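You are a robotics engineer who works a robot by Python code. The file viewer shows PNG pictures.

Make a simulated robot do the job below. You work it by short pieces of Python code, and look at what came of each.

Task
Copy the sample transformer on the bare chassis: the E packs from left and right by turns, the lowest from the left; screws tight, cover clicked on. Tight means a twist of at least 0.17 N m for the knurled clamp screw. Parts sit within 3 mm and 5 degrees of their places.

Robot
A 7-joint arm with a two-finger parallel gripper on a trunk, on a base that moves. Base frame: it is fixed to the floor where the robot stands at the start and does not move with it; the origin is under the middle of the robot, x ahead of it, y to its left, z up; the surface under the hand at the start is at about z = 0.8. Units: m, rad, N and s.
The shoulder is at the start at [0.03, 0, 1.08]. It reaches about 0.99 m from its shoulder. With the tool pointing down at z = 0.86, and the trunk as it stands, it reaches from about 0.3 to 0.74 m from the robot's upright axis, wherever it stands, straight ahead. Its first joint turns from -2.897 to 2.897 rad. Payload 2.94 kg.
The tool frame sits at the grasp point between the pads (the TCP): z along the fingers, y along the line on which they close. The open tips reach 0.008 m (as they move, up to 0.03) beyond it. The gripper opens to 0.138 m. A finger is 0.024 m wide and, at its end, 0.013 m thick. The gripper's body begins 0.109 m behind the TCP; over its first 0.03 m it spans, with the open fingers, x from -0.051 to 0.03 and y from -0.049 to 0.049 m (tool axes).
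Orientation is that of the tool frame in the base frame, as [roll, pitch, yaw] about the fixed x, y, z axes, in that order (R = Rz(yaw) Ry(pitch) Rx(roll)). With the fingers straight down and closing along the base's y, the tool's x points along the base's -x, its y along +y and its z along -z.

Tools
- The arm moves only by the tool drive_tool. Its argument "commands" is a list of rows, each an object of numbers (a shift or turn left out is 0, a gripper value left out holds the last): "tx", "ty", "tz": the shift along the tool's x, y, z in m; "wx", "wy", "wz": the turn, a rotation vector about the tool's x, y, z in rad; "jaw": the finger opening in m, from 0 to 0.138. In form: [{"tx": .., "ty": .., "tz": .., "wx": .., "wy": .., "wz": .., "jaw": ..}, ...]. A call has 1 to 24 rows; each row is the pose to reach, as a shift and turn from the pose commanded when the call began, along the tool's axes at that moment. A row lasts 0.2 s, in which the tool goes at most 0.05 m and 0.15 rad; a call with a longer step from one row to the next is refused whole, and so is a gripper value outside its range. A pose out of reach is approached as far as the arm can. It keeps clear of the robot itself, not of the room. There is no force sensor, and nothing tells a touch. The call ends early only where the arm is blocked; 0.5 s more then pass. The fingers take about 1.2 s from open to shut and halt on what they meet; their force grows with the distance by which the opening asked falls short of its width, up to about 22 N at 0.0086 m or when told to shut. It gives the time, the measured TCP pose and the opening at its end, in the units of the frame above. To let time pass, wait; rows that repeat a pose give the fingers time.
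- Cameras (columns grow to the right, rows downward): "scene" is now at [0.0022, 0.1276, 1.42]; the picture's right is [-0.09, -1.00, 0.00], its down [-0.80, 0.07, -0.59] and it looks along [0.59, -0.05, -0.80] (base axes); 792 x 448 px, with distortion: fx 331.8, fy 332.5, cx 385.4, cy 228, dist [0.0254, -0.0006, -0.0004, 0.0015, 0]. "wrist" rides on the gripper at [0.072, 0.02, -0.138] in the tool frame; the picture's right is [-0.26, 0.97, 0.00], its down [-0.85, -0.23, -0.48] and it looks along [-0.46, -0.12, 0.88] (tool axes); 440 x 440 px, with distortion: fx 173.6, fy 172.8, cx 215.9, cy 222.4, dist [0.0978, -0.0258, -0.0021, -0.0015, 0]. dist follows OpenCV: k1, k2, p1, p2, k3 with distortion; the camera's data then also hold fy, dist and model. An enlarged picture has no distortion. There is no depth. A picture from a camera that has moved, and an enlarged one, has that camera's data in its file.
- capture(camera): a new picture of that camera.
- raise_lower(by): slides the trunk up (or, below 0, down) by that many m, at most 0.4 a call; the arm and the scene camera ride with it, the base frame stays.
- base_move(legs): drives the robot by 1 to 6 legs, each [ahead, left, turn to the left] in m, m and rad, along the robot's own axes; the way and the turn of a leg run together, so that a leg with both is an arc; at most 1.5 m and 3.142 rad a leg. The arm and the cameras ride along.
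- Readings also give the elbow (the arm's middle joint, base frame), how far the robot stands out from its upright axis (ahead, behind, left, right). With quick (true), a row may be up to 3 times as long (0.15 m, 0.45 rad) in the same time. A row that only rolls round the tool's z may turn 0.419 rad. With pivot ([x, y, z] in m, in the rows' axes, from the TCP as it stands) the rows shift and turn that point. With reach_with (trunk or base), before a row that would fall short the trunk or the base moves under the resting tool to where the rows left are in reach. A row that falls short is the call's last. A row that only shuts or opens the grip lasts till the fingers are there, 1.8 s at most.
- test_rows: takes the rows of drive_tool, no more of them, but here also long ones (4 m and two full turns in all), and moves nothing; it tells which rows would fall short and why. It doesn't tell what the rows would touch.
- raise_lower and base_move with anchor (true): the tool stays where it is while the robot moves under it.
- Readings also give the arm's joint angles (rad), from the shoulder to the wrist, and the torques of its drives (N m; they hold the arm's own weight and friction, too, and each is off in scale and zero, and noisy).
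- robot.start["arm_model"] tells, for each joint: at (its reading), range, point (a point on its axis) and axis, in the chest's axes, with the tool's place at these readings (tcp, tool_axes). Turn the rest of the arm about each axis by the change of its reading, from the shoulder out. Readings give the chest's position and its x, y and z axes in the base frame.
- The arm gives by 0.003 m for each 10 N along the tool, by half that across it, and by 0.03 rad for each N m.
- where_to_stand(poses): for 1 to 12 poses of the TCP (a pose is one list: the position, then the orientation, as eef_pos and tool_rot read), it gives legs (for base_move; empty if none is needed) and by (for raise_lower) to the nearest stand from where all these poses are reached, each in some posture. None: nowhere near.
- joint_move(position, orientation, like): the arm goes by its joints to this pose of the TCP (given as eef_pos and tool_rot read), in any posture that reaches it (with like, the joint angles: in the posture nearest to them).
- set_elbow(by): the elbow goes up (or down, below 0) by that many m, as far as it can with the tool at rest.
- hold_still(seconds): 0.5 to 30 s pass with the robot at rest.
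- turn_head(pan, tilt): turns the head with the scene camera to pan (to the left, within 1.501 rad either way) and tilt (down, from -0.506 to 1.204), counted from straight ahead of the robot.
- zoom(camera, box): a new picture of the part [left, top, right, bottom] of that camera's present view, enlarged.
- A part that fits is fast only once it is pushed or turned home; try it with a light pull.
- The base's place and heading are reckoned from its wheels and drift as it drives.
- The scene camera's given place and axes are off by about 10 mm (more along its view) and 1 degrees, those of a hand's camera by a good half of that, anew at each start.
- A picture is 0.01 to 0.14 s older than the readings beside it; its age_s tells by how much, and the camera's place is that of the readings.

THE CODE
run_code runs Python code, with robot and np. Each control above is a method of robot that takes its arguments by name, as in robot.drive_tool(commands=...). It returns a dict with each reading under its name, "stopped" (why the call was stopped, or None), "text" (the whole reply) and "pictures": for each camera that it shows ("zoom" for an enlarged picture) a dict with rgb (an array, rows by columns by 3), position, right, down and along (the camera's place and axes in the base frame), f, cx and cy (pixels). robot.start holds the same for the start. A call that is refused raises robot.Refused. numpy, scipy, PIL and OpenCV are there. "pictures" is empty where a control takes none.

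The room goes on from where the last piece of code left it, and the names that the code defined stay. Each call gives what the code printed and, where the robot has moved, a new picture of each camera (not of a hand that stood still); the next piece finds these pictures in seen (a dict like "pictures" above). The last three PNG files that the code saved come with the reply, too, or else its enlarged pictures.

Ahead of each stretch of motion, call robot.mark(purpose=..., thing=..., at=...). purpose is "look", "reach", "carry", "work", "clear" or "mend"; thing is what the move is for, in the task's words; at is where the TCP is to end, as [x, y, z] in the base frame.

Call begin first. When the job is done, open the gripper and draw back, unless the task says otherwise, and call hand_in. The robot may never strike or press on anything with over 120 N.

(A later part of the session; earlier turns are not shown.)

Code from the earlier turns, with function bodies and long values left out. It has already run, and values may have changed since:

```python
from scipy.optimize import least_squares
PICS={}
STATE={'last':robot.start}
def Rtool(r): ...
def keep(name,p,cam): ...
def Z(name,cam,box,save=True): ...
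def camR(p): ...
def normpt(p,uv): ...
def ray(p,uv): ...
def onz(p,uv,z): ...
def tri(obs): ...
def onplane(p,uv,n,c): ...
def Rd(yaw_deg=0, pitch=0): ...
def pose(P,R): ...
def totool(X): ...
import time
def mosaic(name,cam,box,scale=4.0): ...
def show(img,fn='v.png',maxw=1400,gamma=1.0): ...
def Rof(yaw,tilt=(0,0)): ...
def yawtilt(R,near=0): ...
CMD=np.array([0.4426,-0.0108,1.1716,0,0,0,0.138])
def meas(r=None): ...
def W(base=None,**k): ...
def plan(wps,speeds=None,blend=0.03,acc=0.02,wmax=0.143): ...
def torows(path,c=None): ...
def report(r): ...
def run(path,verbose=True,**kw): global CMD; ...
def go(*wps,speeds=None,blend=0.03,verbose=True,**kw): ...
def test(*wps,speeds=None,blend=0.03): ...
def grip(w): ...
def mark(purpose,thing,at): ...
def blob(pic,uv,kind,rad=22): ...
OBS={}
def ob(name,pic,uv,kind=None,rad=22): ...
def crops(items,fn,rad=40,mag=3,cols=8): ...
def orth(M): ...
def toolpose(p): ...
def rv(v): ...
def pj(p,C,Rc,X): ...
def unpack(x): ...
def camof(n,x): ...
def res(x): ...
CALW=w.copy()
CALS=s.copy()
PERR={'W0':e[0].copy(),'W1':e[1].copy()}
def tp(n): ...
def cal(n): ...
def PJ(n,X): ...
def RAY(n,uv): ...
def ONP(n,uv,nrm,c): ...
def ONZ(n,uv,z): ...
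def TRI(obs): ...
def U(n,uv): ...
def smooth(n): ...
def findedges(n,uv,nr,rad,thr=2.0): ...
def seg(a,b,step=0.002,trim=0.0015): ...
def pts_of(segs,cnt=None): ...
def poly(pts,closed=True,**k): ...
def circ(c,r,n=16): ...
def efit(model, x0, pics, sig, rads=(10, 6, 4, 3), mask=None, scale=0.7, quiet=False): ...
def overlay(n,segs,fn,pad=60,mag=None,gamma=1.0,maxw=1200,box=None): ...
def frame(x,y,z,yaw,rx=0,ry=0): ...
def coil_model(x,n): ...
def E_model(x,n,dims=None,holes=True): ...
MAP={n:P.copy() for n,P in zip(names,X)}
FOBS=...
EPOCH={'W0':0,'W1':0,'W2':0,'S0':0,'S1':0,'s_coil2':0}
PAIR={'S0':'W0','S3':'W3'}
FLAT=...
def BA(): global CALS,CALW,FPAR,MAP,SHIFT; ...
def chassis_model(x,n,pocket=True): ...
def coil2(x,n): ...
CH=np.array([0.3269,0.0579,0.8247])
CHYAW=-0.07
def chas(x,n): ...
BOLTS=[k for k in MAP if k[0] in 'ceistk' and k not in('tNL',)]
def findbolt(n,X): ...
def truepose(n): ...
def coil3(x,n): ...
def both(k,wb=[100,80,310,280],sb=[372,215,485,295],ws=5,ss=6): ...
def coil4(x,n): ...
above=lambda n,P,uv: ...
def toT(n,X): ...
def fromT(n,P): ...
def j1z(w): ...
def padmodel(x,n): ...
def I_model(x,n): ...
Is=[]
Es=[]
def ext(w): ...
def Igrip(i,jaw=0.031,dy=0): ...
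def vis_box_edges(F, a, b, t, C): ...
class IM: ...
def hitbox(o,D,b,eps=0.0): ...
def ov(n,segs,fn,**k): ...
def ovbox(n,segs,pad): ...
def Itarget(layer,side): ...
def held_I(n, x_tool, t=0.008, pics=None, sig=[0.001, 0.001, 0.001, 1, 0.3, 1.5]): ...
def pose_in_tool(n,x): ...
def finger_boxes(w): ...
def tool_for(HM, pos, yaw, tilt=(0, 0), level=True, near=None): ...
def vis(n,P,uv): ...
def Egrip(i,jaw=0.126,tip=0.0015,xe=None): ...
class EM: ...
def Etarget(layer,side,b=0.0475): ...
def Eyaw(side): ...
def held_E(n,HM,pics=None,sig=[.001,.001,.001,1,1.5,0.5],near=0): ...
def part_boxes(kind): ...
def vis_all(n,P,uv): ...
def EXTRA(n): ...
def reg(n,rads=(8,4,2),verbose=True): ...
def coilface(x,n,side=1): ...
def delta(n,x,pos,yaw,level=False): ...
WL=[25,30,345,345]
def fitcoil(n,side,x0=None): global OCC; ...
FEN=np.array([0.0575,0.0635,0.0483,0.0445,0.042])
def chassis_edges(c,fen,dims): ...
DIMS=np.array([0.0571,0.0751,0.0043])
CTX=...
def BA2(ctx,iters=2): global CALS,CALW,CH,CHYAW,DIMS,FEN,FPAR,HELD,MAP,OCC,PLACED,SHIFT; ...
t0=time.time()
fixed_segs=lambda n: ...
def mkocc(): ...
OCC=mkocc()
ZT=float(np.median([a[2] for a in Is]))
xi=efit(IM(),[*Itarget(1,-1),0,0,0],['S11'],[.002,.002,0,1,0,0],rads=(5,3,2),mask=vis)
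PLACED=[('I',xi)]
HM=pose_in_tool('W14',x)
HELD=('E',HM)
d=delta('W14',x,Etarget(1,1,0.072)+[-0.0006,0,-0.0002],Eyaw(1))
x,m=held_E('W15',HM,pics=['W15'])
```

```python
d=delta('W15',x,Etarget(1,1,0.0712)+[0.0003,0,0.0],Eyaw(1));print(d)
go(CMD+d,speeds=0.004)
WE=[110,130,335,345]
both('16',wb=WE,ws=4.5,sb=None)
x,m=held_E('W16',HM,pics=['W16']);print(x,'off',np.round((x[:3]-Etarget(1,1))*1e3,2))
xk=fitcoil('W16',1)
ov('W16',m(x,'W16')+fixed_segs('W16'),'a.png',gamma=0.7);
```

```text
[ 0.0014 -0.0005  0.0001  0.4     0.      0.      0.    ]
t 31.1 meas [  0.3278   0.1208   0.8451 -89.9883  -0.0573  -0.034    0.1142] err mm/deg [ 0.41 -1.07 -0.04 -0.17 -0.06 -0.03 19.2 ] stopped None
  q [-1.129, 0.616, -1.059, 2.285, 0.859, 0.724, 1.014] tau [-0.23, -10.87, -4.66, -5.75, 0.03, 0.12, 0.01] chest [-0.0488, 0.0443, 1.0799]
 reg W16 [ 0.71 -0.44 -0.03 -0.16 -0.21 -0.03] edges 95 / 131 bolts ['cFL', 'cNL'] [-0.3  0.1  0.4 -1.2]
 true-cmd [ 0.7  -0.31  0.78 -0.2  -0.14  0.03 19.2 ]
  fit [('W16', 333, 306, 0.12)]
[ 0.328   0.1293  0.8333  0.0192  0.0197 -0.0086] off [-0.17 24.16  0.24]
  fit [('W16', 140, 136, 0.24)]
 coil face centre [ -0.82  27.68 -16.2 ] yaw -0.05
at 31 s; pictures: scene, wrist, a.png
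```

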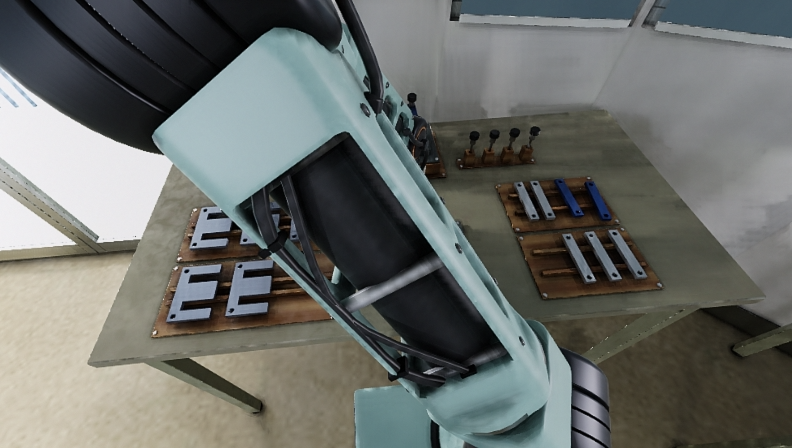

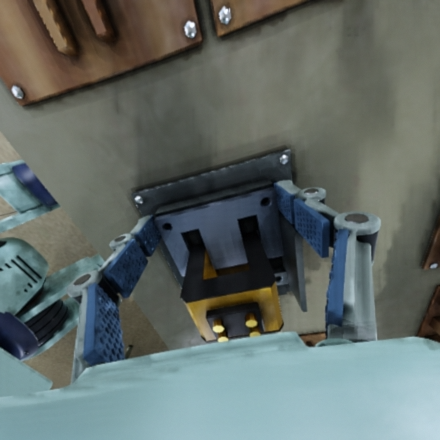

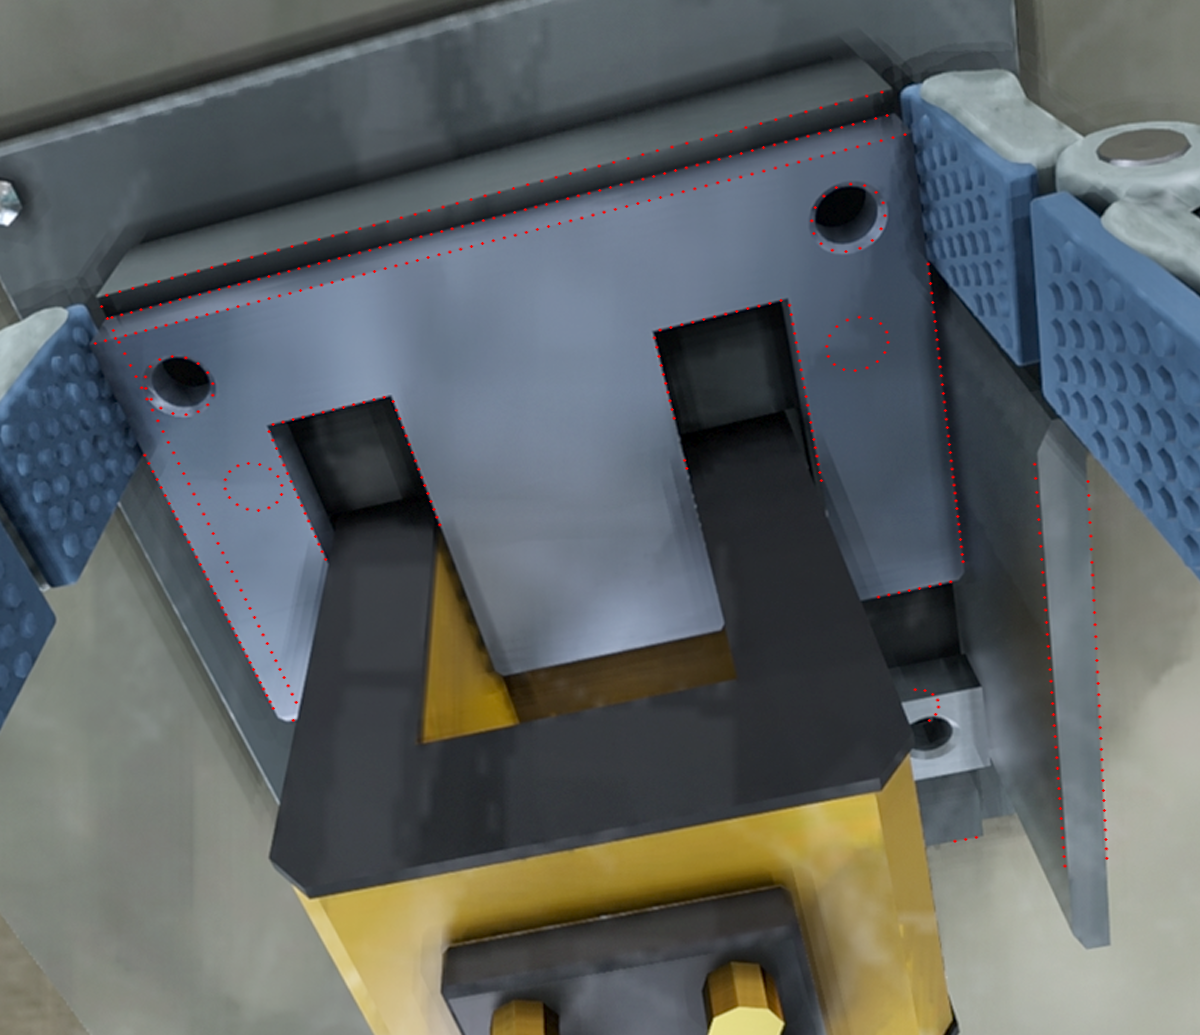

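```python
def Epush(n,x,layer,side,tip,short=0.0015):
    # n: last picture with the E held at x; returns after the first push
    global HELD
    tr=truepose(n);bias=tr-CMD;bias[6]=0;bias[4:6]=0
    c0=CMD.copy();zp=CH[2]+0.008*(layer-1)+tip+ext(0.064)-bias[2];dz=zp-c0[2]
    yb=x[1]-bias[1];yend=CH[1]+side*(0.0475+short+0.012)-bias[1]
    pe=W(c0,x=CH[0]+0.0002-bias[0],y=yend,z=zp,yaw=(CHYAW-90*side)-bias[3],jaw=0.064)
    mark('work','E pack %d'%layer,pe)
    run([W(jaw=0.121)],verbose=False);HELD=None
    up=max(dz,0.008)
    go(W(c0,y=yb+side*0.010,z=c0[2]+0.75*up,jaw=0.121),W(pe,y=yb+side*0.021,z=c0[2]+up,jaw=0.088),W(pe,y=yb+side*0.017),pe,speeds=[0.015,0.012,0.012,0.009],blend=[0.005,0.002,0.002])
def fit_placed(kind,x0,pics,t=0.008):
    m=EM() if kind=='E' else IM(t)
    xx=efit(m,x0,pics,[.002,.002,0,1,0,0],rads=(10,6,3,2),mask=vis);return xx,m
Epush('W16',x,1,1,0.0022)
PLACED=PLACED[:1]+[('E',[*Etarget(1,1,0.049),0,0,0])]
WP=[100,110,335,345]
both('17',wb=WP,ws=4.5,sb=None)
x,m=fit_placed('E',[*Etarget(1,1,0.049),0,0,0],['W17']);print('off',np.round((x[:3]-Etarget(1,1))*1e3,2),x[3],'back in tool',toT('W17',x[:3]))
ov('W17',m(x,'W17')+fixed_segs('W17'),'a.png',gamma=0.7);
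```

```text
t 33.5 meas [  0.3248   0.1335   0.859  -88.0205   1.4956   1.5186   0.0659] err mm/deg [-2.92 14.55  4.08  1.81  1.5   1.52  1.9 ] stopped None
  q [-1.155, 0.59, -1.091, 2.264, 0.82, 0.792, 1.021] tau [10.65, -0.43, -13.93, 0.37, -3.81, -6.65, 0.8] chest [-0.0508, 0.046, 1.0793]
 reg W17 [-0.35 -0.15  0.5   0.05  0.04 -0.16] edges 32 / 34 bolts ['cFL', 'cNL'] [ 0.  -0.2 -0.6 -1.6]
 true-cmd [-4.04 15.07  5.22  1.79  1.48  1.5   1.9 ]
  fit [('W17', 66, 57, 0.07)]
off [0.75 0.19 0.  ] -0.1469151341232455 back in tool [-0.0296  0.005   0.0262]
at 34 s; pictures: scene, wrist, a.png
```

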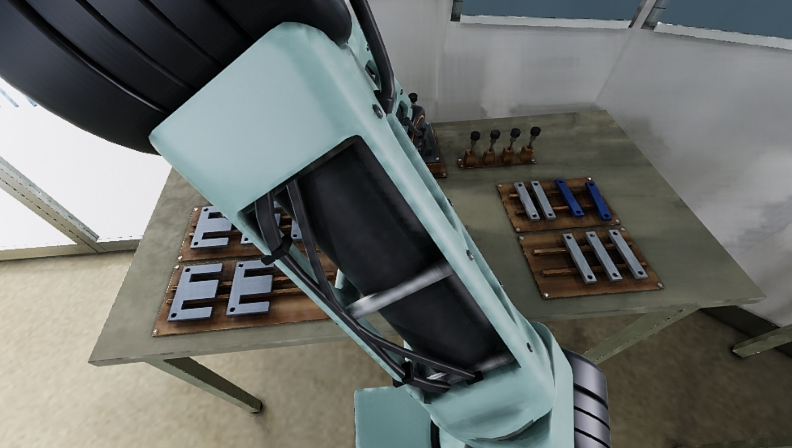

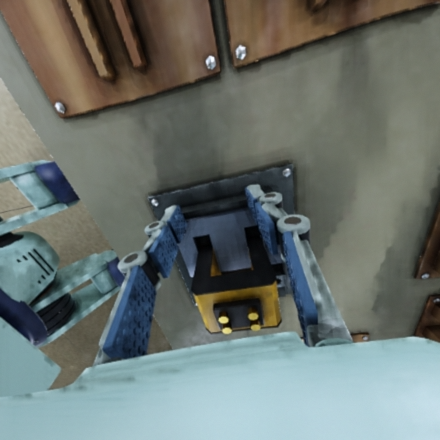

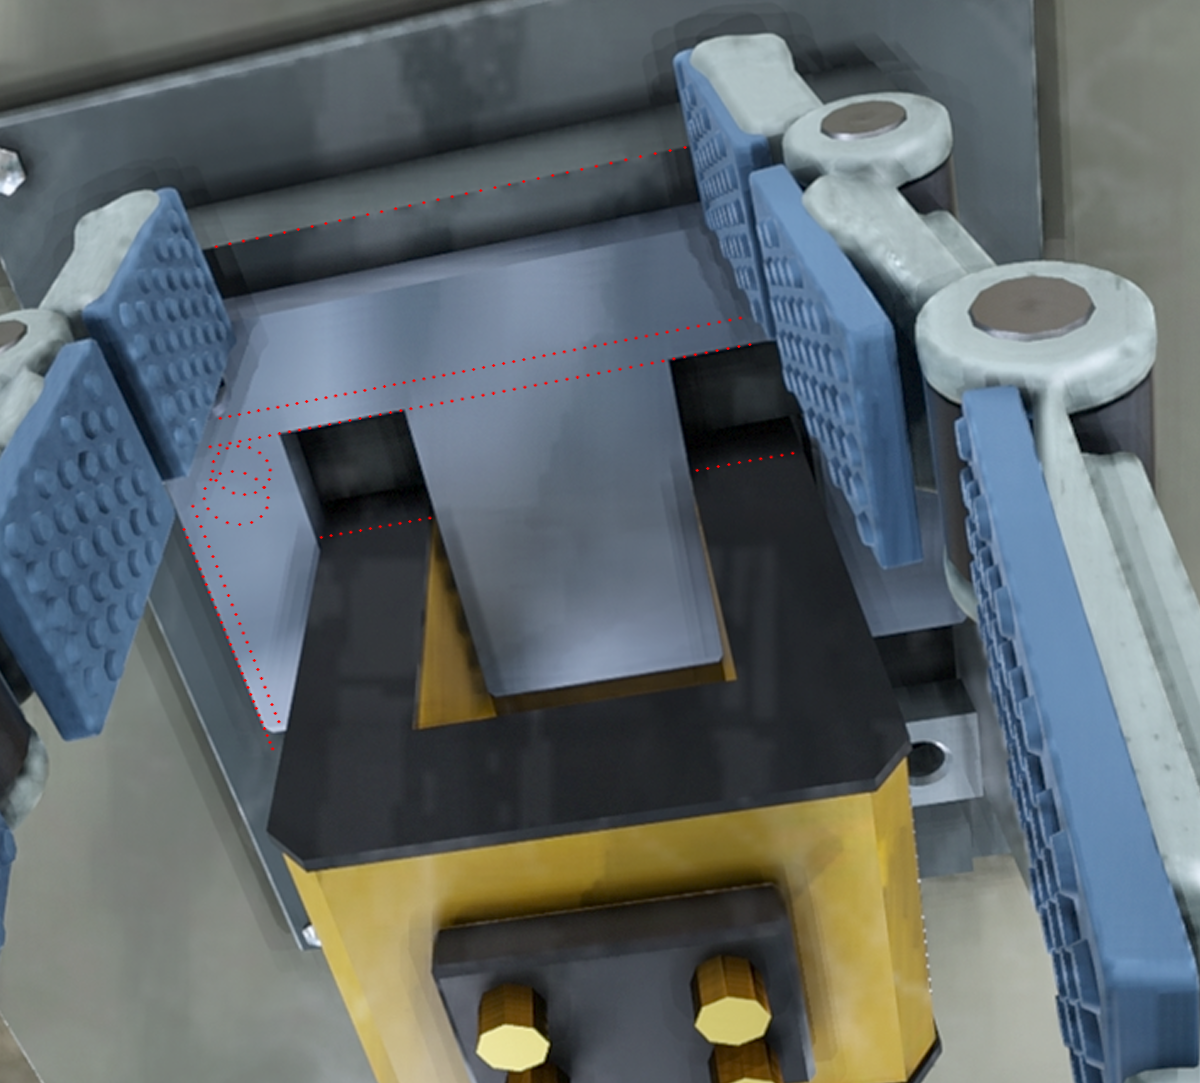

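```python
x,m=fit_placed('E',[*Etarget(1,1,0.0667),0,0,0],['W17']);print('off',np.round((x[:3]-Etarget(1,1))*1e3,2),x[3])
x2=efit(m,x,['W17'],[.002,.002,.002,1,1,1],rads=(4,3,2),mask=vis);print('free',np.round((x2[:3]-Etarget(1,1))*1e3,2),x2[3:])
w_=PICS['W17']['jaw']
for sg in(1,-1):
    for xx in(-0.0105,0.0105): print(sg,xx,np.round((fromT('W17',[xx,sg*w_/2,ext(w_)])-CH)*1e3,1))
xk=fitcoil('W17',1)
ov('W17',m(x,'W17'),'a.png',gamma=0.7);
q=mosaic('S17','scene',[345,205,485,295],5);show('S17','b.png')
```

```text
fit [('W17', 174, 171, 0.14)]
off [ 0.77 19.26  0.  ] -0.1373460560238185
  fit [('W17', 174, 171, 0.1)]
free [ 0.69 18.96 -0.72] [-0.1737 -0.3868  0.0465]
1 -0.0105 [28.  67.8  5.7]
1 0.0105 [27.3 88.7  6.3]
-1 -0.0105 [-37.8  65.5   7.4]
-1 0.0105 [-38.6  86.5   8. ]
  fit [('W17', 110, 103, 0.26)]
 coil face centre [  0.02  27.85 -16.2 ] yaw -0.14
at 34 s; pictures: a.png, b.png
```

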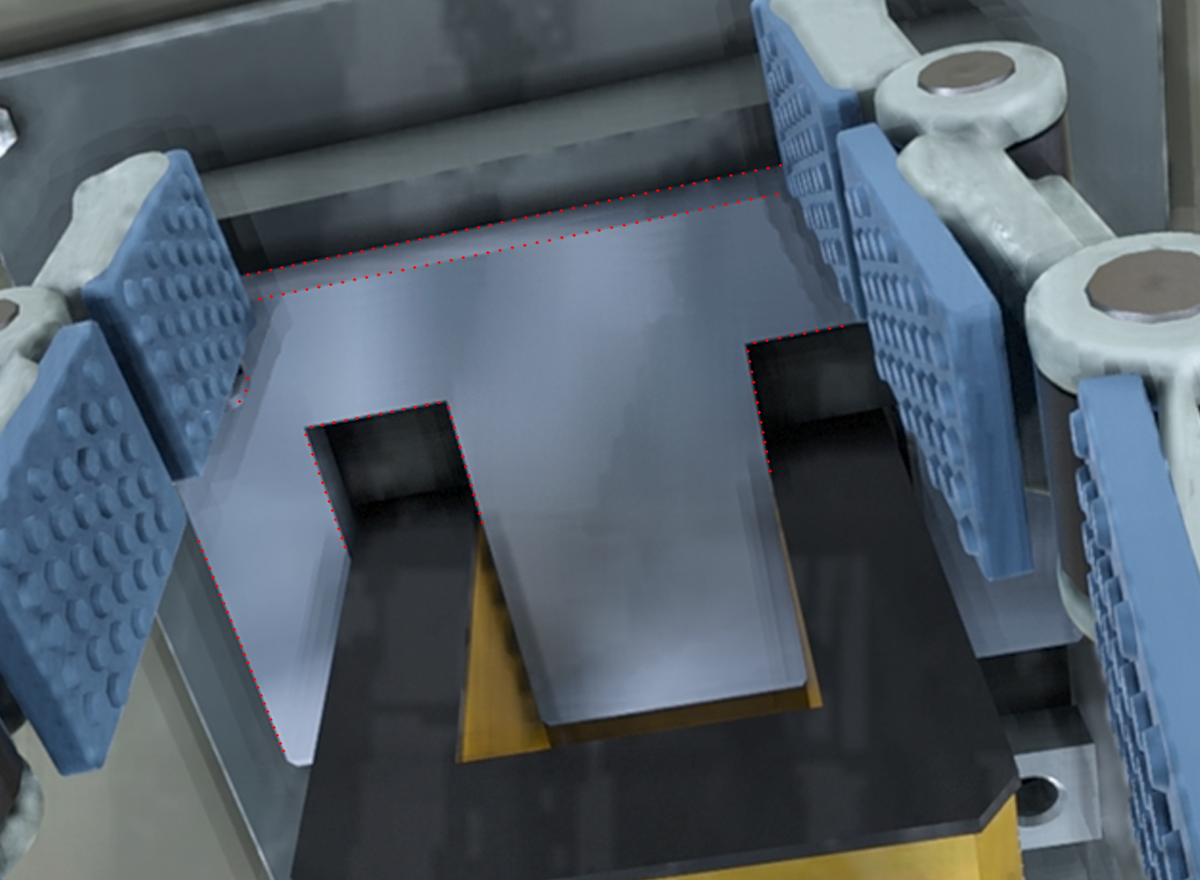

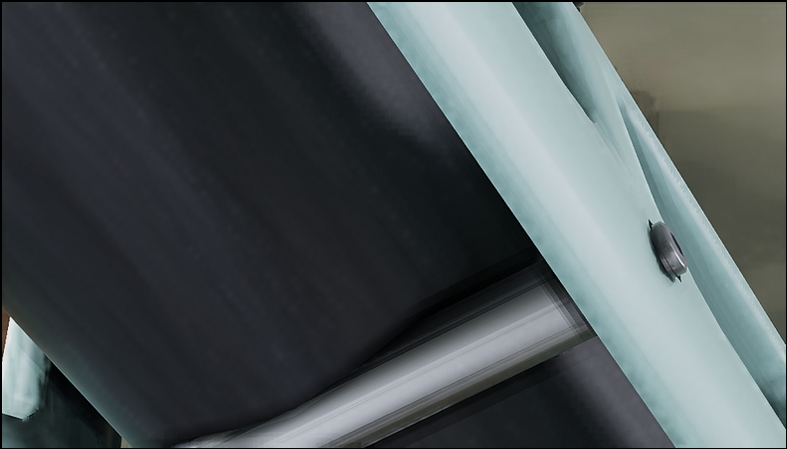

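```python
AM=robot.start['arm_model']
def fk(q):
    R=np.eye(3);t=np.zeros(3);ax=[];pt=[]
    for i in range(7):
        a=R@np.array(AM['axis'][i]);p=R@np.array(AM['point'][i])+t;a/=np.linalg.norm(a);ax.append(a);pt.append(p)
        Q=rv(a*(q[i]-AM['at'][i]));R=Q@R;t=Q@(t-p)+p
    return R@np.array(AM['tcp'])+t,R@np.array(AM['tool_axes']).T,np.array(ax),np.array(pt)
def wrench(r,tau0,off=0.0):
    P,R,ax,pt=fk(r['joint angles']);P=P+R[:,2]*off
    J=np.vstack([np.cross(ax,P-pt).T,ax.T]);dt=np.array(r['joint torques'])-tau0
    w=1/np.array([.5,.6,.5,.6,.1,.1,.04]);return np.linalg.lstsq(J.T*w[:,None],dt*w,rcond=None)[0]
r=STATE['last'];P,R,_,_=fk(r['joint angles']);print(P+r['chest position'],r['eef_pos'])
print('force on the world at the tips, moment',wrench(r,np.array([-0.4,-10.3,-4.5,-5.2,0.05,0.05,0.03]),0.028))
Z('tip','wrist',[160,190,233,263]);Z('tip2','wrist',[225,170,298,243])
```

```text
[0.3227 0.1338 0.8591] [0.3248, 0.1335, 0.859]
force on the world at the tips, moment [  5.0102 -29.0585 -18.7437   0.1505  -1.1061  -0.8074]
at 34 s; pictures: 387_zoom.png, 388_zoom.png
```

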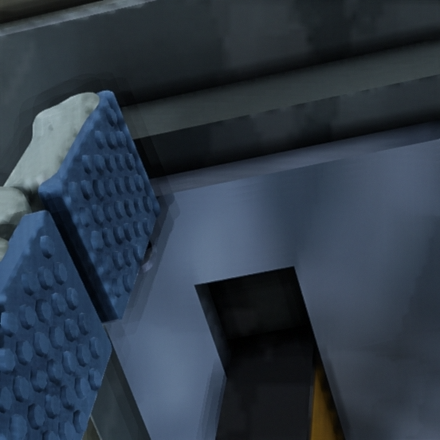

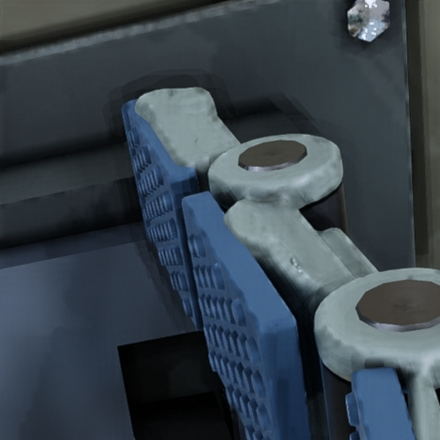

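```python
pe=CMD.copy()
mark('mend','E pack 1',W(pe,dy=0.026))
go(W(pe,dy=0.0135,dz=0.004),W(pe,dy=0.016,dz=0.010),W(pe,dy=0.026,dz=0.009),W(pe,dy=0.026,dz=-0.0005),speeds=0.007,blend=0.002)
PLACED=PLACED[:1]+[('E',x)]
both('18',wb=WP,ws=4.5,sb=None)
x,m=fit_placed('E',x,['W18']);print('off',np.round((x[:3]-Etarget(1,1))*1e3,2),x[3],'back in tool',toT('W18',x[:3]))
def tips(n):
    w_=PICS[n]['jaw']
    print(' tips',[np.round((fromT(n,[-0.0105,sg*w_/2,ext(w_)])-CH)*1e3,1) for sg in(1,-1)])
tips('W18');xk=fitcoil('W18',1)
ov('W18',m(x,'W18')+fixed_segs('W18'),'a.png',gamma=0.7);
```

```text
t 35.0 meas [  0.3294   0.1458   0.8544 -89.9883  -0.2292  -0.034    0.0635] err mm/deg [ 1.68  0.85 -0.02 -0.16 -0.23 -0.03 -0.5 ] stopped None
  q [-1.21, 0.616, -1.087, 2.258, 0.834, 0.757, 1.103] tau [-0.09, -10.5, -4.15, -4.73, 0.15, -0.02, 0.01] chest [-0.0477, 0.0439, 1.0794]
 reg W18 [-0.36 -0.45  0.23 -0.01  0.04 -0.06] edges 30 / 30 bolts ['cFL', 'cNL'] [-0.3 -0.4 -0.1 -1.7]
 true-cmd [ 1.    0.71  0.11 -0.15 -0.24 -0.   -0.5 ]
  fit [('W18', 136, 75, 0.93)]
off [-0.67 18.11  0.  ] 1.2636851646827019 back in tool [-0.0223 -0.0012  0.0216]
 tips [array([32.3, 77.4,  1. ]), array([-31.2,  77.4,   1. ])]
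  fit [('W18', 127, 111, 0.18)]
 coil face centre [ -0.64  27.48 -16.2 ] yaw -0.4
at 35 s; pictures: scene, wrist, a.png
```

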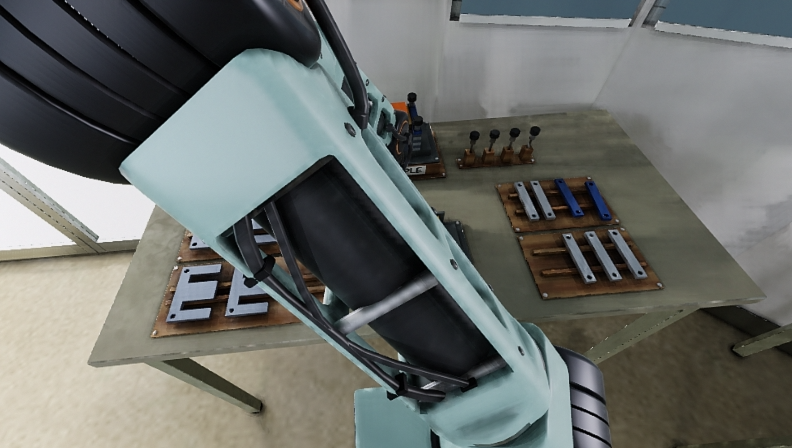

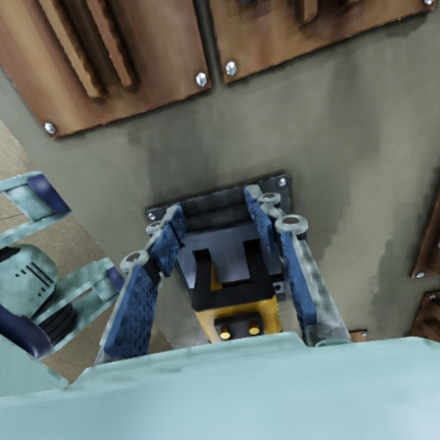

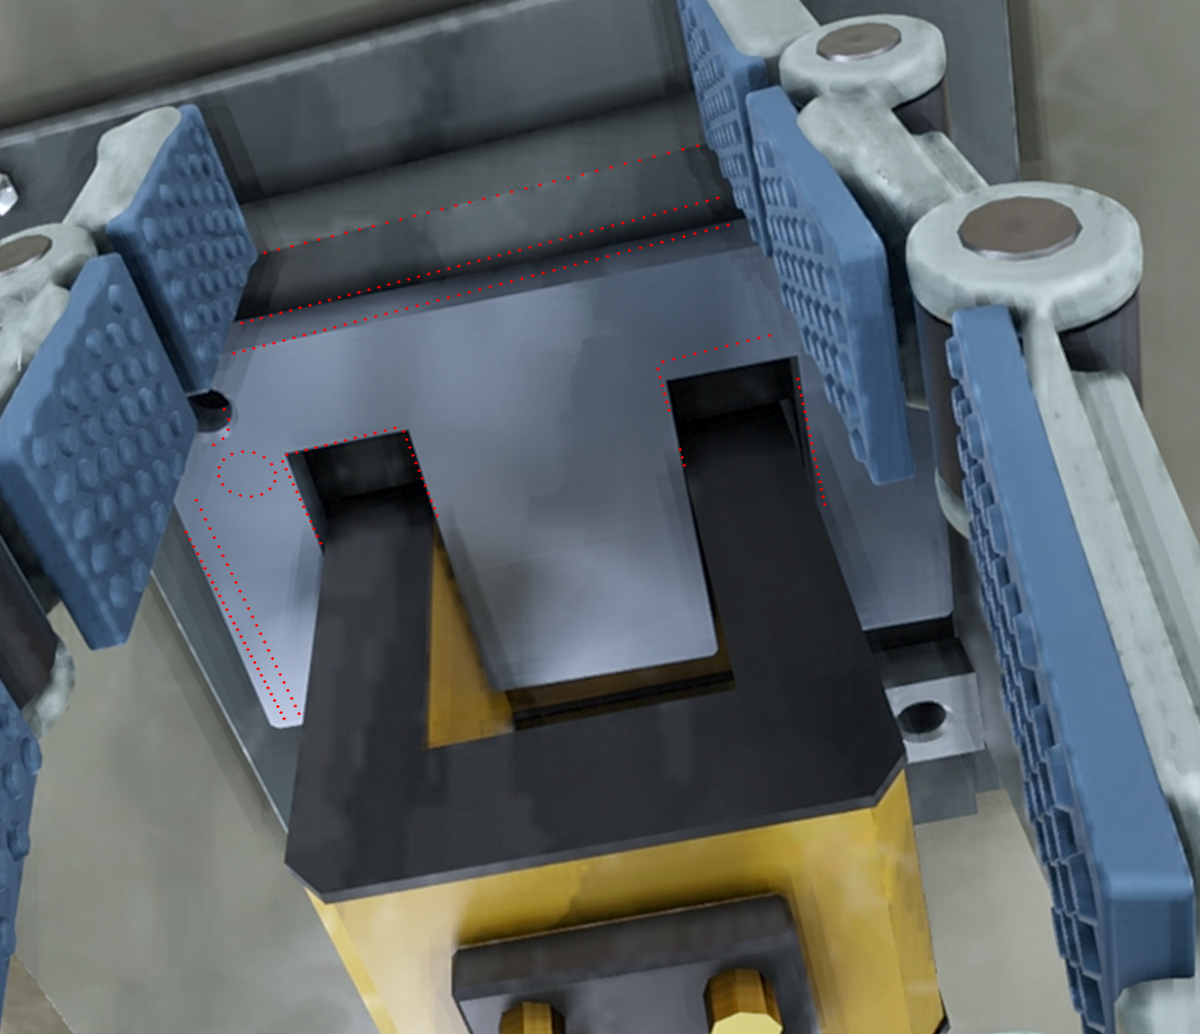

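```python
def score(m,x,pics):
    s=0
    for n in pics:
        P,T,cn=pts_of(m(x,n));uv=PJ(n,P);t=PJ(n,P+T*1e-4)-uv;t/=np.linalg.norm(t,axis=1)[:,None];nr=np.stack([-t[:,1],t[:,0]],1)
        off,ok=findedges(n,uv,nr,2);ok&=vis(n,P,uv);s+=np.exp(-(off[ok]/0.8)**2).sum()
    return s
def fit_placed(kind,x0,pics,t=0.008,dys=(0,-0.0015,0.0015),dyaws=(0,-1,1)):
    best=None
    for dy in dys:
        for da in dyaws:
            m=EM() if kind=='E' else IM(t)
            xx=efit(m,np.array(x0)+[0,dy,0,da,0,0],pics,[.002,.002,0,1,0,0],rads=(8,5,3,2),mask=vis,quiet=True);s=score(m,xx,pics)
            if best is None or s>best[0]: best=(s,xx,m)
    print('  score',round(best[0]),'of',sum(int(vis(n,P,PJ(n,P)).sum()) for n in pics for P in [pts_of(best[2](best[1],n))[0]]))
    return best[1],best[2]
x,m=fit_placed('E',[*Etarget(1,1,0.064),-1,0,0],['W18']);print('off',np.round((x[:3]-Etarget(1,1))*1e3,2),x[3],'back in tool',toT('W18',x[:3]))
ov('W18',m(x,'W18'),'a.png',gamma=0.7);
```

```text
score 171 of 197
off [ 1.32 16.01  0.  ] -2.402171207243561 back in tool [-0.0244  0.0008  0.0216]
at 35 s; pictures: a.png
```

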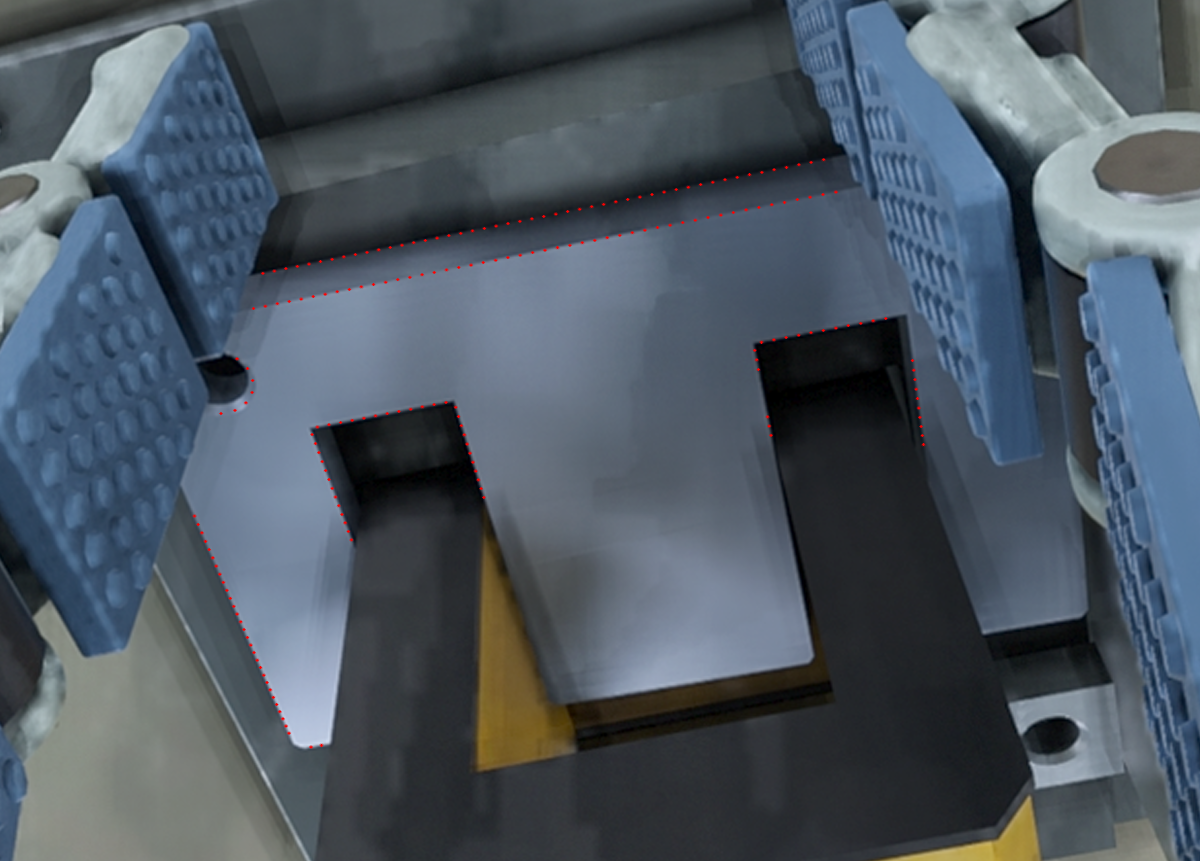

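```python
bias=truepose('W18')-CMD
pe=W(x=CH[0]+0.0003-bias[0],y=CH[1]+0.0475+0.012-bias[1],dz=0.0004,yaw=CHYAW-90-bias[3])
mark('work','E pack 1',pe)
r=go(W(pe,dy=0.007),speeds=0.007)
print(wrench(r,np.array([-0.4,-10.3,-4.3,-5.0,0.05,0.05,0.03]),0.028))
both('19',wb=WP,ws=4.5,sb=None)
x,m=fit_placed('E',[*Etarget(1,1,0.0545),0,0,0],['W19']);print('off',np.round((x[:3]-Etarget(1,1))*1e3,2),x[3],'back in tool',toT('W19',x[:3]));tips('W19')
ov('W19',m(x,'W19')+fixed_segs('W19'),'a.png',gamma=0.7);
```

```text
t 36.3 meas [  0.3283   0.1245   0.855  -89.9882  -0.1146  -0.1486   0.0637] err mm/deg [ 0.78  1.08  0.18 -0.1  -0.11 -0.15 -0.3 ] stopped None
  q [-1.162, 0.604, -1.098, 2.278, 0.838, 0.75, 1.037] tau [-0.05, -9.46, -4.28, -4.44, -0.05, -0.13, 0.03] chest [-0.0491, 0.0431, 1.0792]
[ 0.4153 -1.0473 -2.9801  0.0925  0.044  -0.0002]
 reg W19 [-0.39 -0.62  0.1  -0.01  0.08  0.06] edges 28 / 28 bolts ['cFL', 'cNL'] [-0.5 -0.4 -0.  -2.1]
 true-cmd [ 0.5   0.56  0.87 -0.07 -0.03 -0.15 -0.3 ]
  score 127 of 139
off [-0.4   6.79  0.  ] -0.06683595919159568 back in tool [-0.012  -0.0003  0.0227]
 tips [array([31.7, 55.9,  2.3]), array([-32. ,  55.8,   2.1])]
at 36 s; pictures: scene, wrist, a.png
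```

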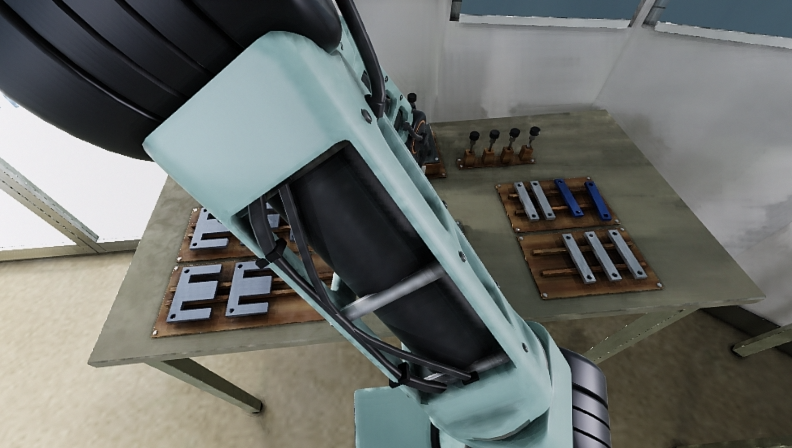

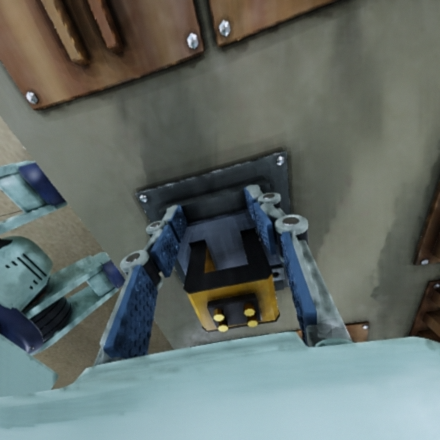

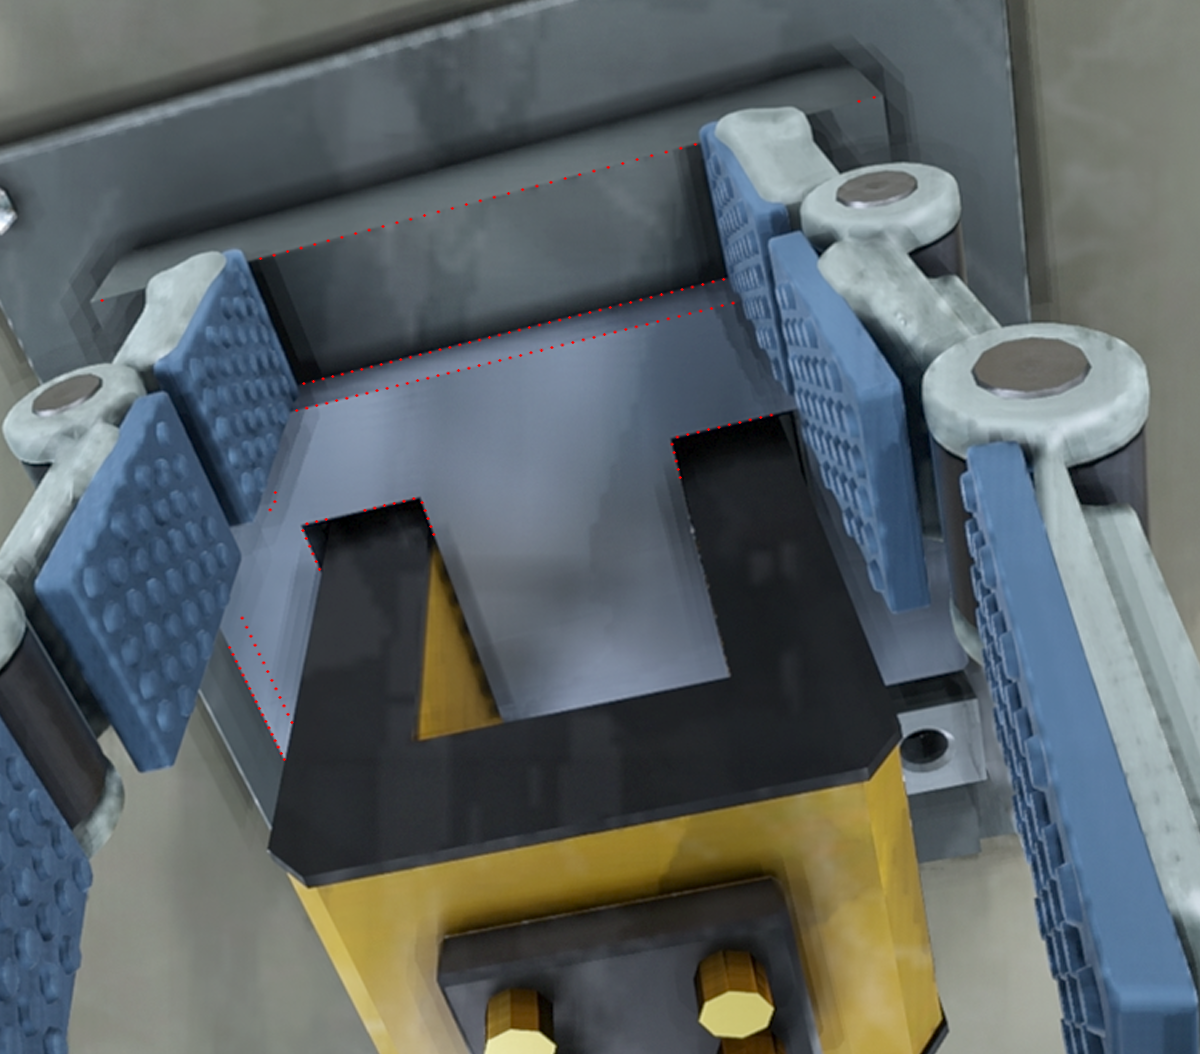

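```python
r=go(W(dy=-0.0068,dx=0.0003),speeds=0.004)
print(wrench(r,np.array([-0.4,-10.3,-4.3,-5.0,0.05,0.05,0.03]),0.028))
PLACED=PLACED[:1]+[('E',[*Etarget(1,1),0,0,0])]
WP=[90,100,335,345]
both('20',wb=WP,ws=4.5,sb=None)
x,m=fit_placed('E',[*Etarget(1,1),0,0,0],['W20'],dys=(0,),dyaws=(0,));print('off',np.round((x[:3]-Etarget(1,1))*1e3,2),x[3],'back in tool',toT('W20',x[:3]));tips('W20')
ov('W20',m(x,'W20')+fixed_segs('W20')+IM()(xi,'W20'),'a.png',gamma=0.7);
```

```text
t 37.1 meas [  0.3263   0.1174   0.8564 -89.9883  -0.1146  -0.034    0.0633] err mm/deg [-1.52  0.78  1.58 -0.1  -0.11 -0.03 -0.7 ] stopped None
  q [-1.147, 0.6, -1.1, 2.285, 0.834, 0.747, 1.019] tau [0.32, -9.64, -4.74, -4.44, -0.32, -0.16, 0.02] chest [-0.0491, 0.0431, 1.0792]
[ 0.2281 -2.0099 -1.0304  0.04    0.1693  0.01  ]
 reg W20 [ 0.97 -0.74 -0.33 -0.05 -0.18  0.03] edges 45 / 48 bolts ['cFL', 'cNL'] [-0.2 -0.3  0.3 -1.4]
 true-cmd [ 0.03  0.4   0.99 -0.11 -0.07 -0.03 -0.7 ]
  score 111 of 121
off [-0.56 -0.23  0.  ] -0.0737996501718326 back in tool [-0.0121 -0.0002  0.0228]
 tips [array([31.3, 48.8,  2.3]), array([-32. ,  48.8,   2.2])]
at 37 s; pictures: scene, wrist, a.png
```

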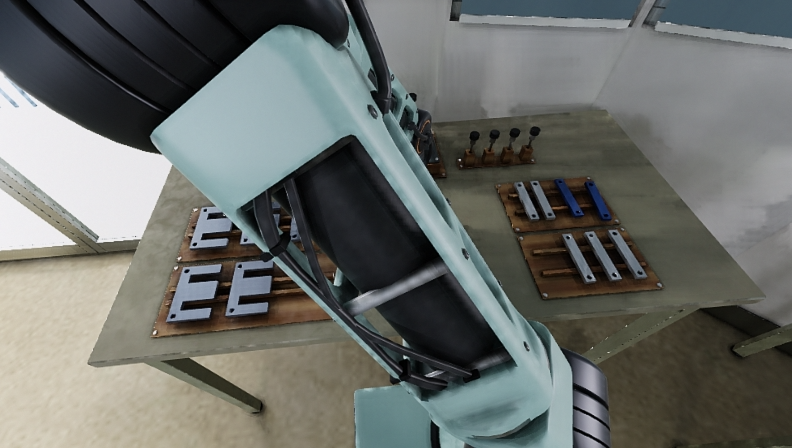

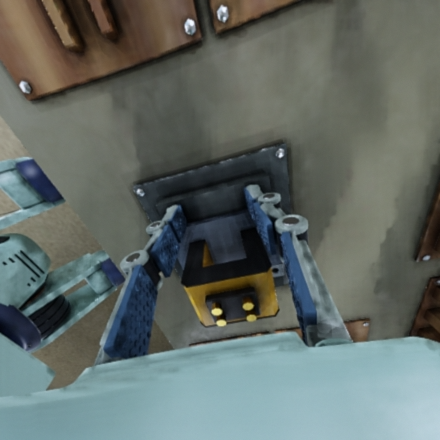

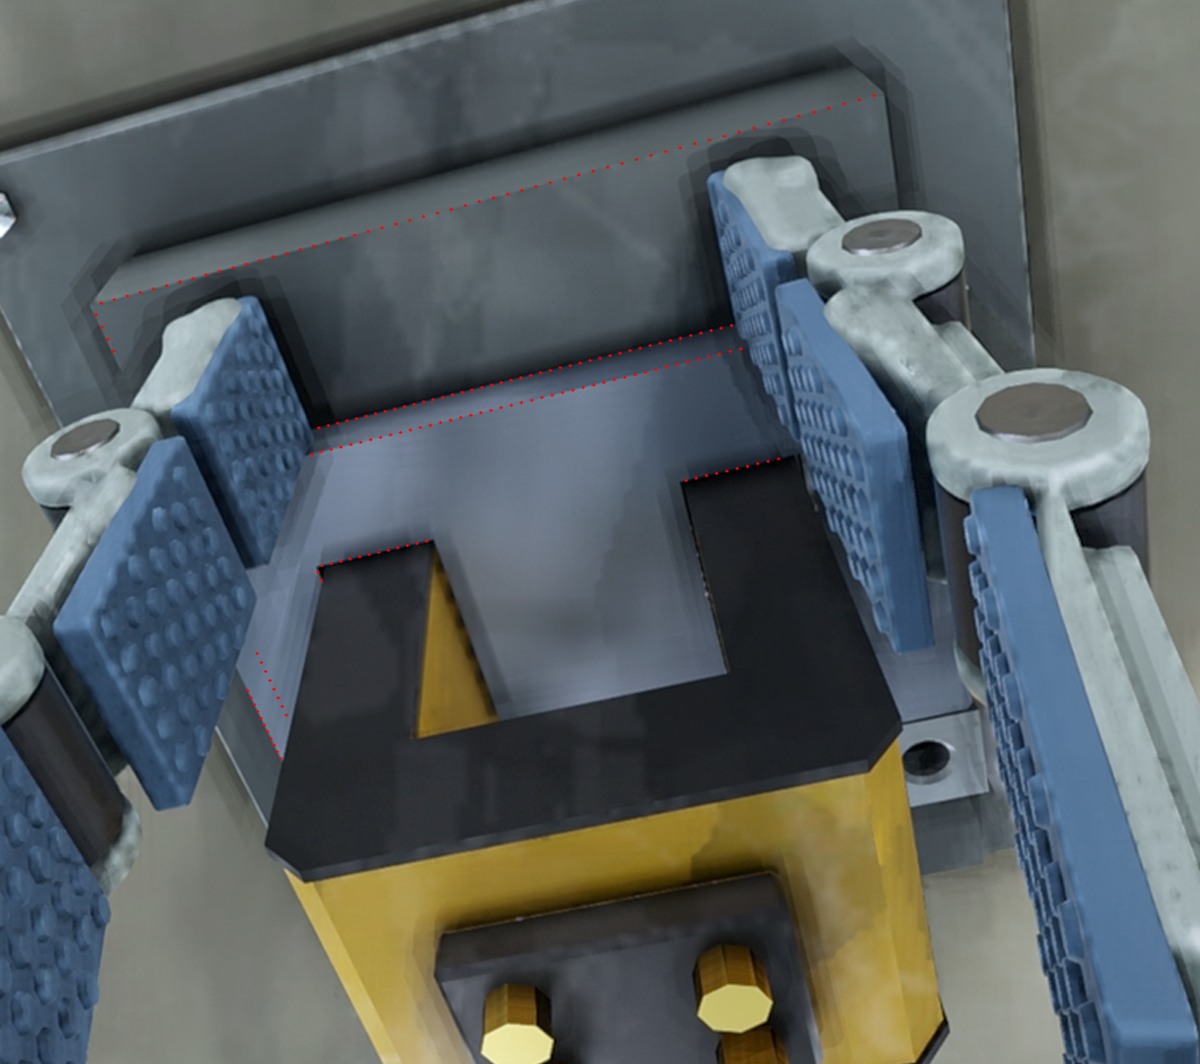

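```python
PLACED=PLACED[:1]+[('E',x)];LAYERS=1
def Igrip(i,jaw=0.031,dy=0,tip=0.0015,xg=-0.053):
    F=frame(*Is[i][:4]);p=F(xg,dy,0);return W(p=[p[0],p[1],ZT-0.008+tip+ext(0.019)],yaw=Is[i][3],tx=0,ty=0,jaw=jaw)
BI=np.array([0.0001,-0.0007,-0.0011,0,0,0,0])
WI=[150,150,285,305]
def look_I_on_tray(k,i):
    global HELD
    HELD=None;n='W'+k;mosaic(n,'wrist',WI,5);reg(n);b=truepose(n)-CMD;print(' true-cmd',np.round(b*[1e3,1e3,1e3,1,1,1,1e3],2))
    m=IM();x=efit(m,Is[i],[n],[.002,.002,.002,1,0,0],rads=(10,6,3,2),mask=vis);F=frame(*x[:6]);gp=toT(n,F(-0.053,0,-0.008))
    print(' grip point in tool mm',np.round(gp*1e3,2),'tips above underside',round((gp[2]-ext(0.019))*1e3,2),'yaw',round(x[3]-truepose(n)[3],2))
    ov(n,m(x,n),'a.png',maxw=800);return x,gp
g=Igrip(1)-BI
up=W(dy=0.012,dz=0.03)
wps=[W(dy=0.006,dz=0.002),W(dy=0.012,z=0.95,jaw=0.055),W(x=0.29,y=-0.05,z=0.955,yaw=-40,jaw=0.04),W(g,dz=0.04),g]
test(*wps)
mark('reach','I bar 2',g)
go(*wps,speeds=[0.015,0.04,0.047,0.047,0.018],blend=[0.004,0.025,0.05,0.022])
x,gp=look_I_on_tray('21',1)
mosaic('S21','scene',[372,205,485,295],6);reg('S21');show('S21','b.png',gamma=0.7)
```

```text
16 rows: every row is in reach
t 41.0 meas [ 0.2259 -0.2492  0.8493 -0.1484  0.1483 -0.115   0.0308] err mm/deg [ 0.99 -2.58  0.43 -0.12  0.15 -0.11 -0.2 ] stopped None
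  q [0.195, 0.513, -0.791, 2.201, 0.611, 0.658, -1.419] tau [-0.9, -12.43, -3.21, -5.14, 0.0, -0.01, 0.1] chest [-0.049, 0.0429, 1.0791]
 reg W21 [0. 0. 0. 0. 0. 0.] edges 0 / 0 bolts [] []
 true-cmd [ 0.48 -1.56  1.27 -0.17  0.12 -0.1  -0.2 ]
  fit [('W21', 243, 226, 0.25)]
 grip point in tool mm [ 1.79  0.81 29.44] tips above underside 0.24 yaw 0.24
 reg S21 [ 0.14  0.08  0.03  0.07 -0.   -0.14] edges 223 / 244 bolts ['cFL', 'cFR', 'cNL', 'cNR'] [-0.1  0.1 -0.   0.2  0.1  0.1  0.2  0.5]
at 41 s; pictures: scene, wrist, a.png, b.png
```

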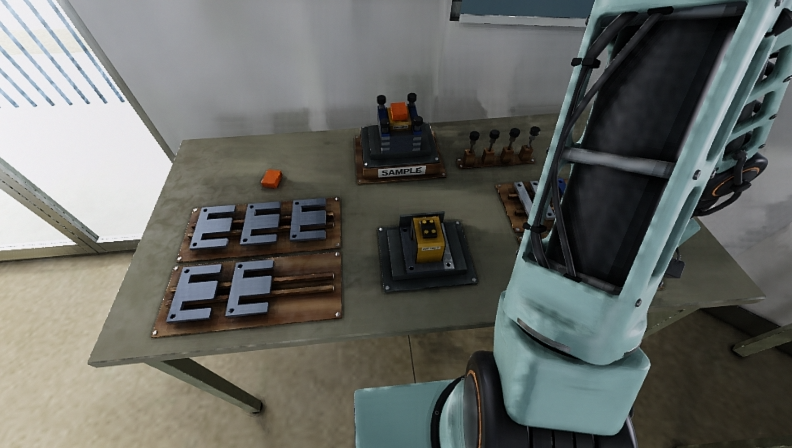

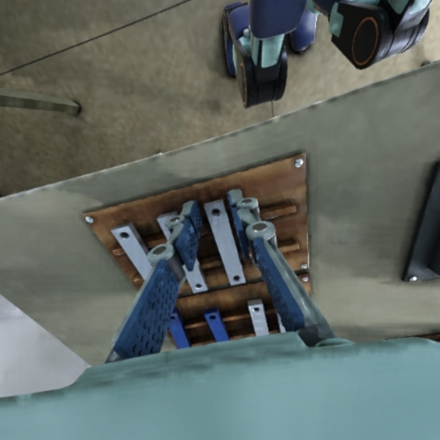

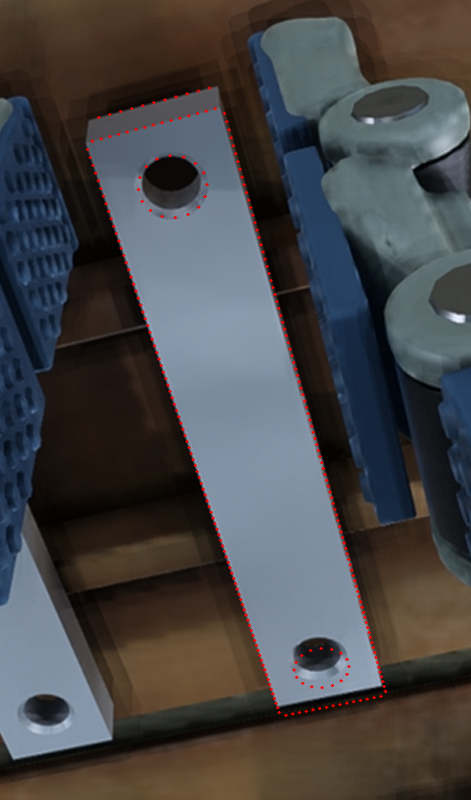

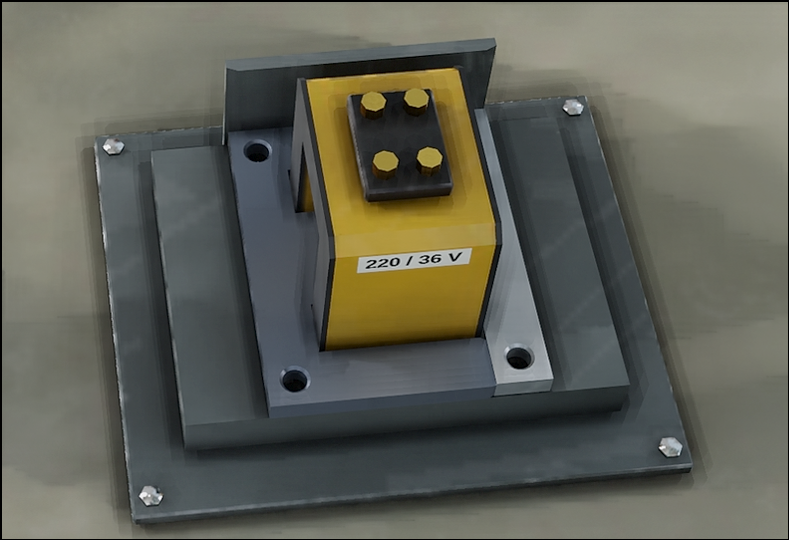

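```python
def msfit(mk,x0,pics,sig,starts,rads=(6,4,3,2)):
    best=None
    for d in starts:
        m=mk();xx=efit(m,np.array(x0)+d,pics,sig,rads=rads,mask=vis,quiet=True);s=score(m,xx,pics)
        if best is None or s>best[0]: best=(s,xx,m)
    print('  score',round(best[0]),'of',sum(int(vis(n,P,PJ(n,P)).sum()) for n in pics for P in [pts_of(best[2](best[1],n))[0]]))
    return best[1],best[2]
ST=[np.array([a,b,c,0,0,0]) for a,b,c in [(0,0,0),(.001,0,0),(-.001,0,0),(0,.001,0),(0,-.001,0),(0,0,.0015),(0,0,-.0015),(.001,0,-.0015),(-.001,0,.0015)]]
WI=[100,130,330,305]
def look_I_on_tray(k,i,take=True,t=0.008,xg=-0.053):
    global HELD
    HELD=None;n='W'+k
    if take: mosaic(n,'wrist',WI,5)
    reg(n);b=truepose(n)-CMD;print(' true-cmd',np.round(b*[1e3,1e3,1e3,1,1,1,1e3],2))
    x,m=msfit(lambda:IM(t),Is[i],[n],[.002,.002,.002,1,0,0],ST);F=frame(*x[:6]);gp=toT(n,F(xg,0,-t))
    print(' grip point in tool mm',np.round(gp*1e3,2),'tips above underside',round((gp[2]-ext(0.019))*1e3,2),'yaw',round(x[3]-truepose(n)[3],2),'vs map',np.round((x-Is[i])[:3]*1e3,2))
    ov(n,m(x,n),'a.png',maxw=800);return x,gp
x,gp=look_I_on_tray('21',1)
xe1,m=fit_placed('E',[*Etarget(1,1),0,0,0],['S21'],dys=(0,),dyaws=(0,));print('E1',np.round((xe1[:3]-Etarget(1,1))*1e3,2),xe1[3])
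xi1,mi=fit_placed('I',[*Itarget(1,-1),0,0,0],['S21'],dys=(0,0.0007),dyaws=(0,));print('I1',np.round((xi1[:3]-Itarget(1,-1))*1e3,2),xi1[3])
PLACED=[('I',xi1),('E',xe1)]
ov('S21',m(xe1,'S21')+mi(xi1,'S21'),'b.png',gamma=0.7,pad=20);
```

```text
reg W21 [-0.1   0.41  0.13  0.09  0.02  0.01] edges 0 / 0 bolts ['i8'] [ 0.2 -0.1]
 true-cmd [ 0.38 -1.15  1.4  -0.17  0.12 -0.1  -0.2 ]
  score 195 of 261
 grip point in tool mm [ 2.39  1.01 27.84] tips above underside -1.36 yaw 0.24 vs map [-2.06  0.7   5.37]
  score 168 of 238
E1 [-0.26  0.18  0.  ] -0.063659663187375
  score 146 of 170
I1 [ 0.57 -0.33  0.  ] -0.025970379105677524
at 41 s; pictures: a.png, b.png
```

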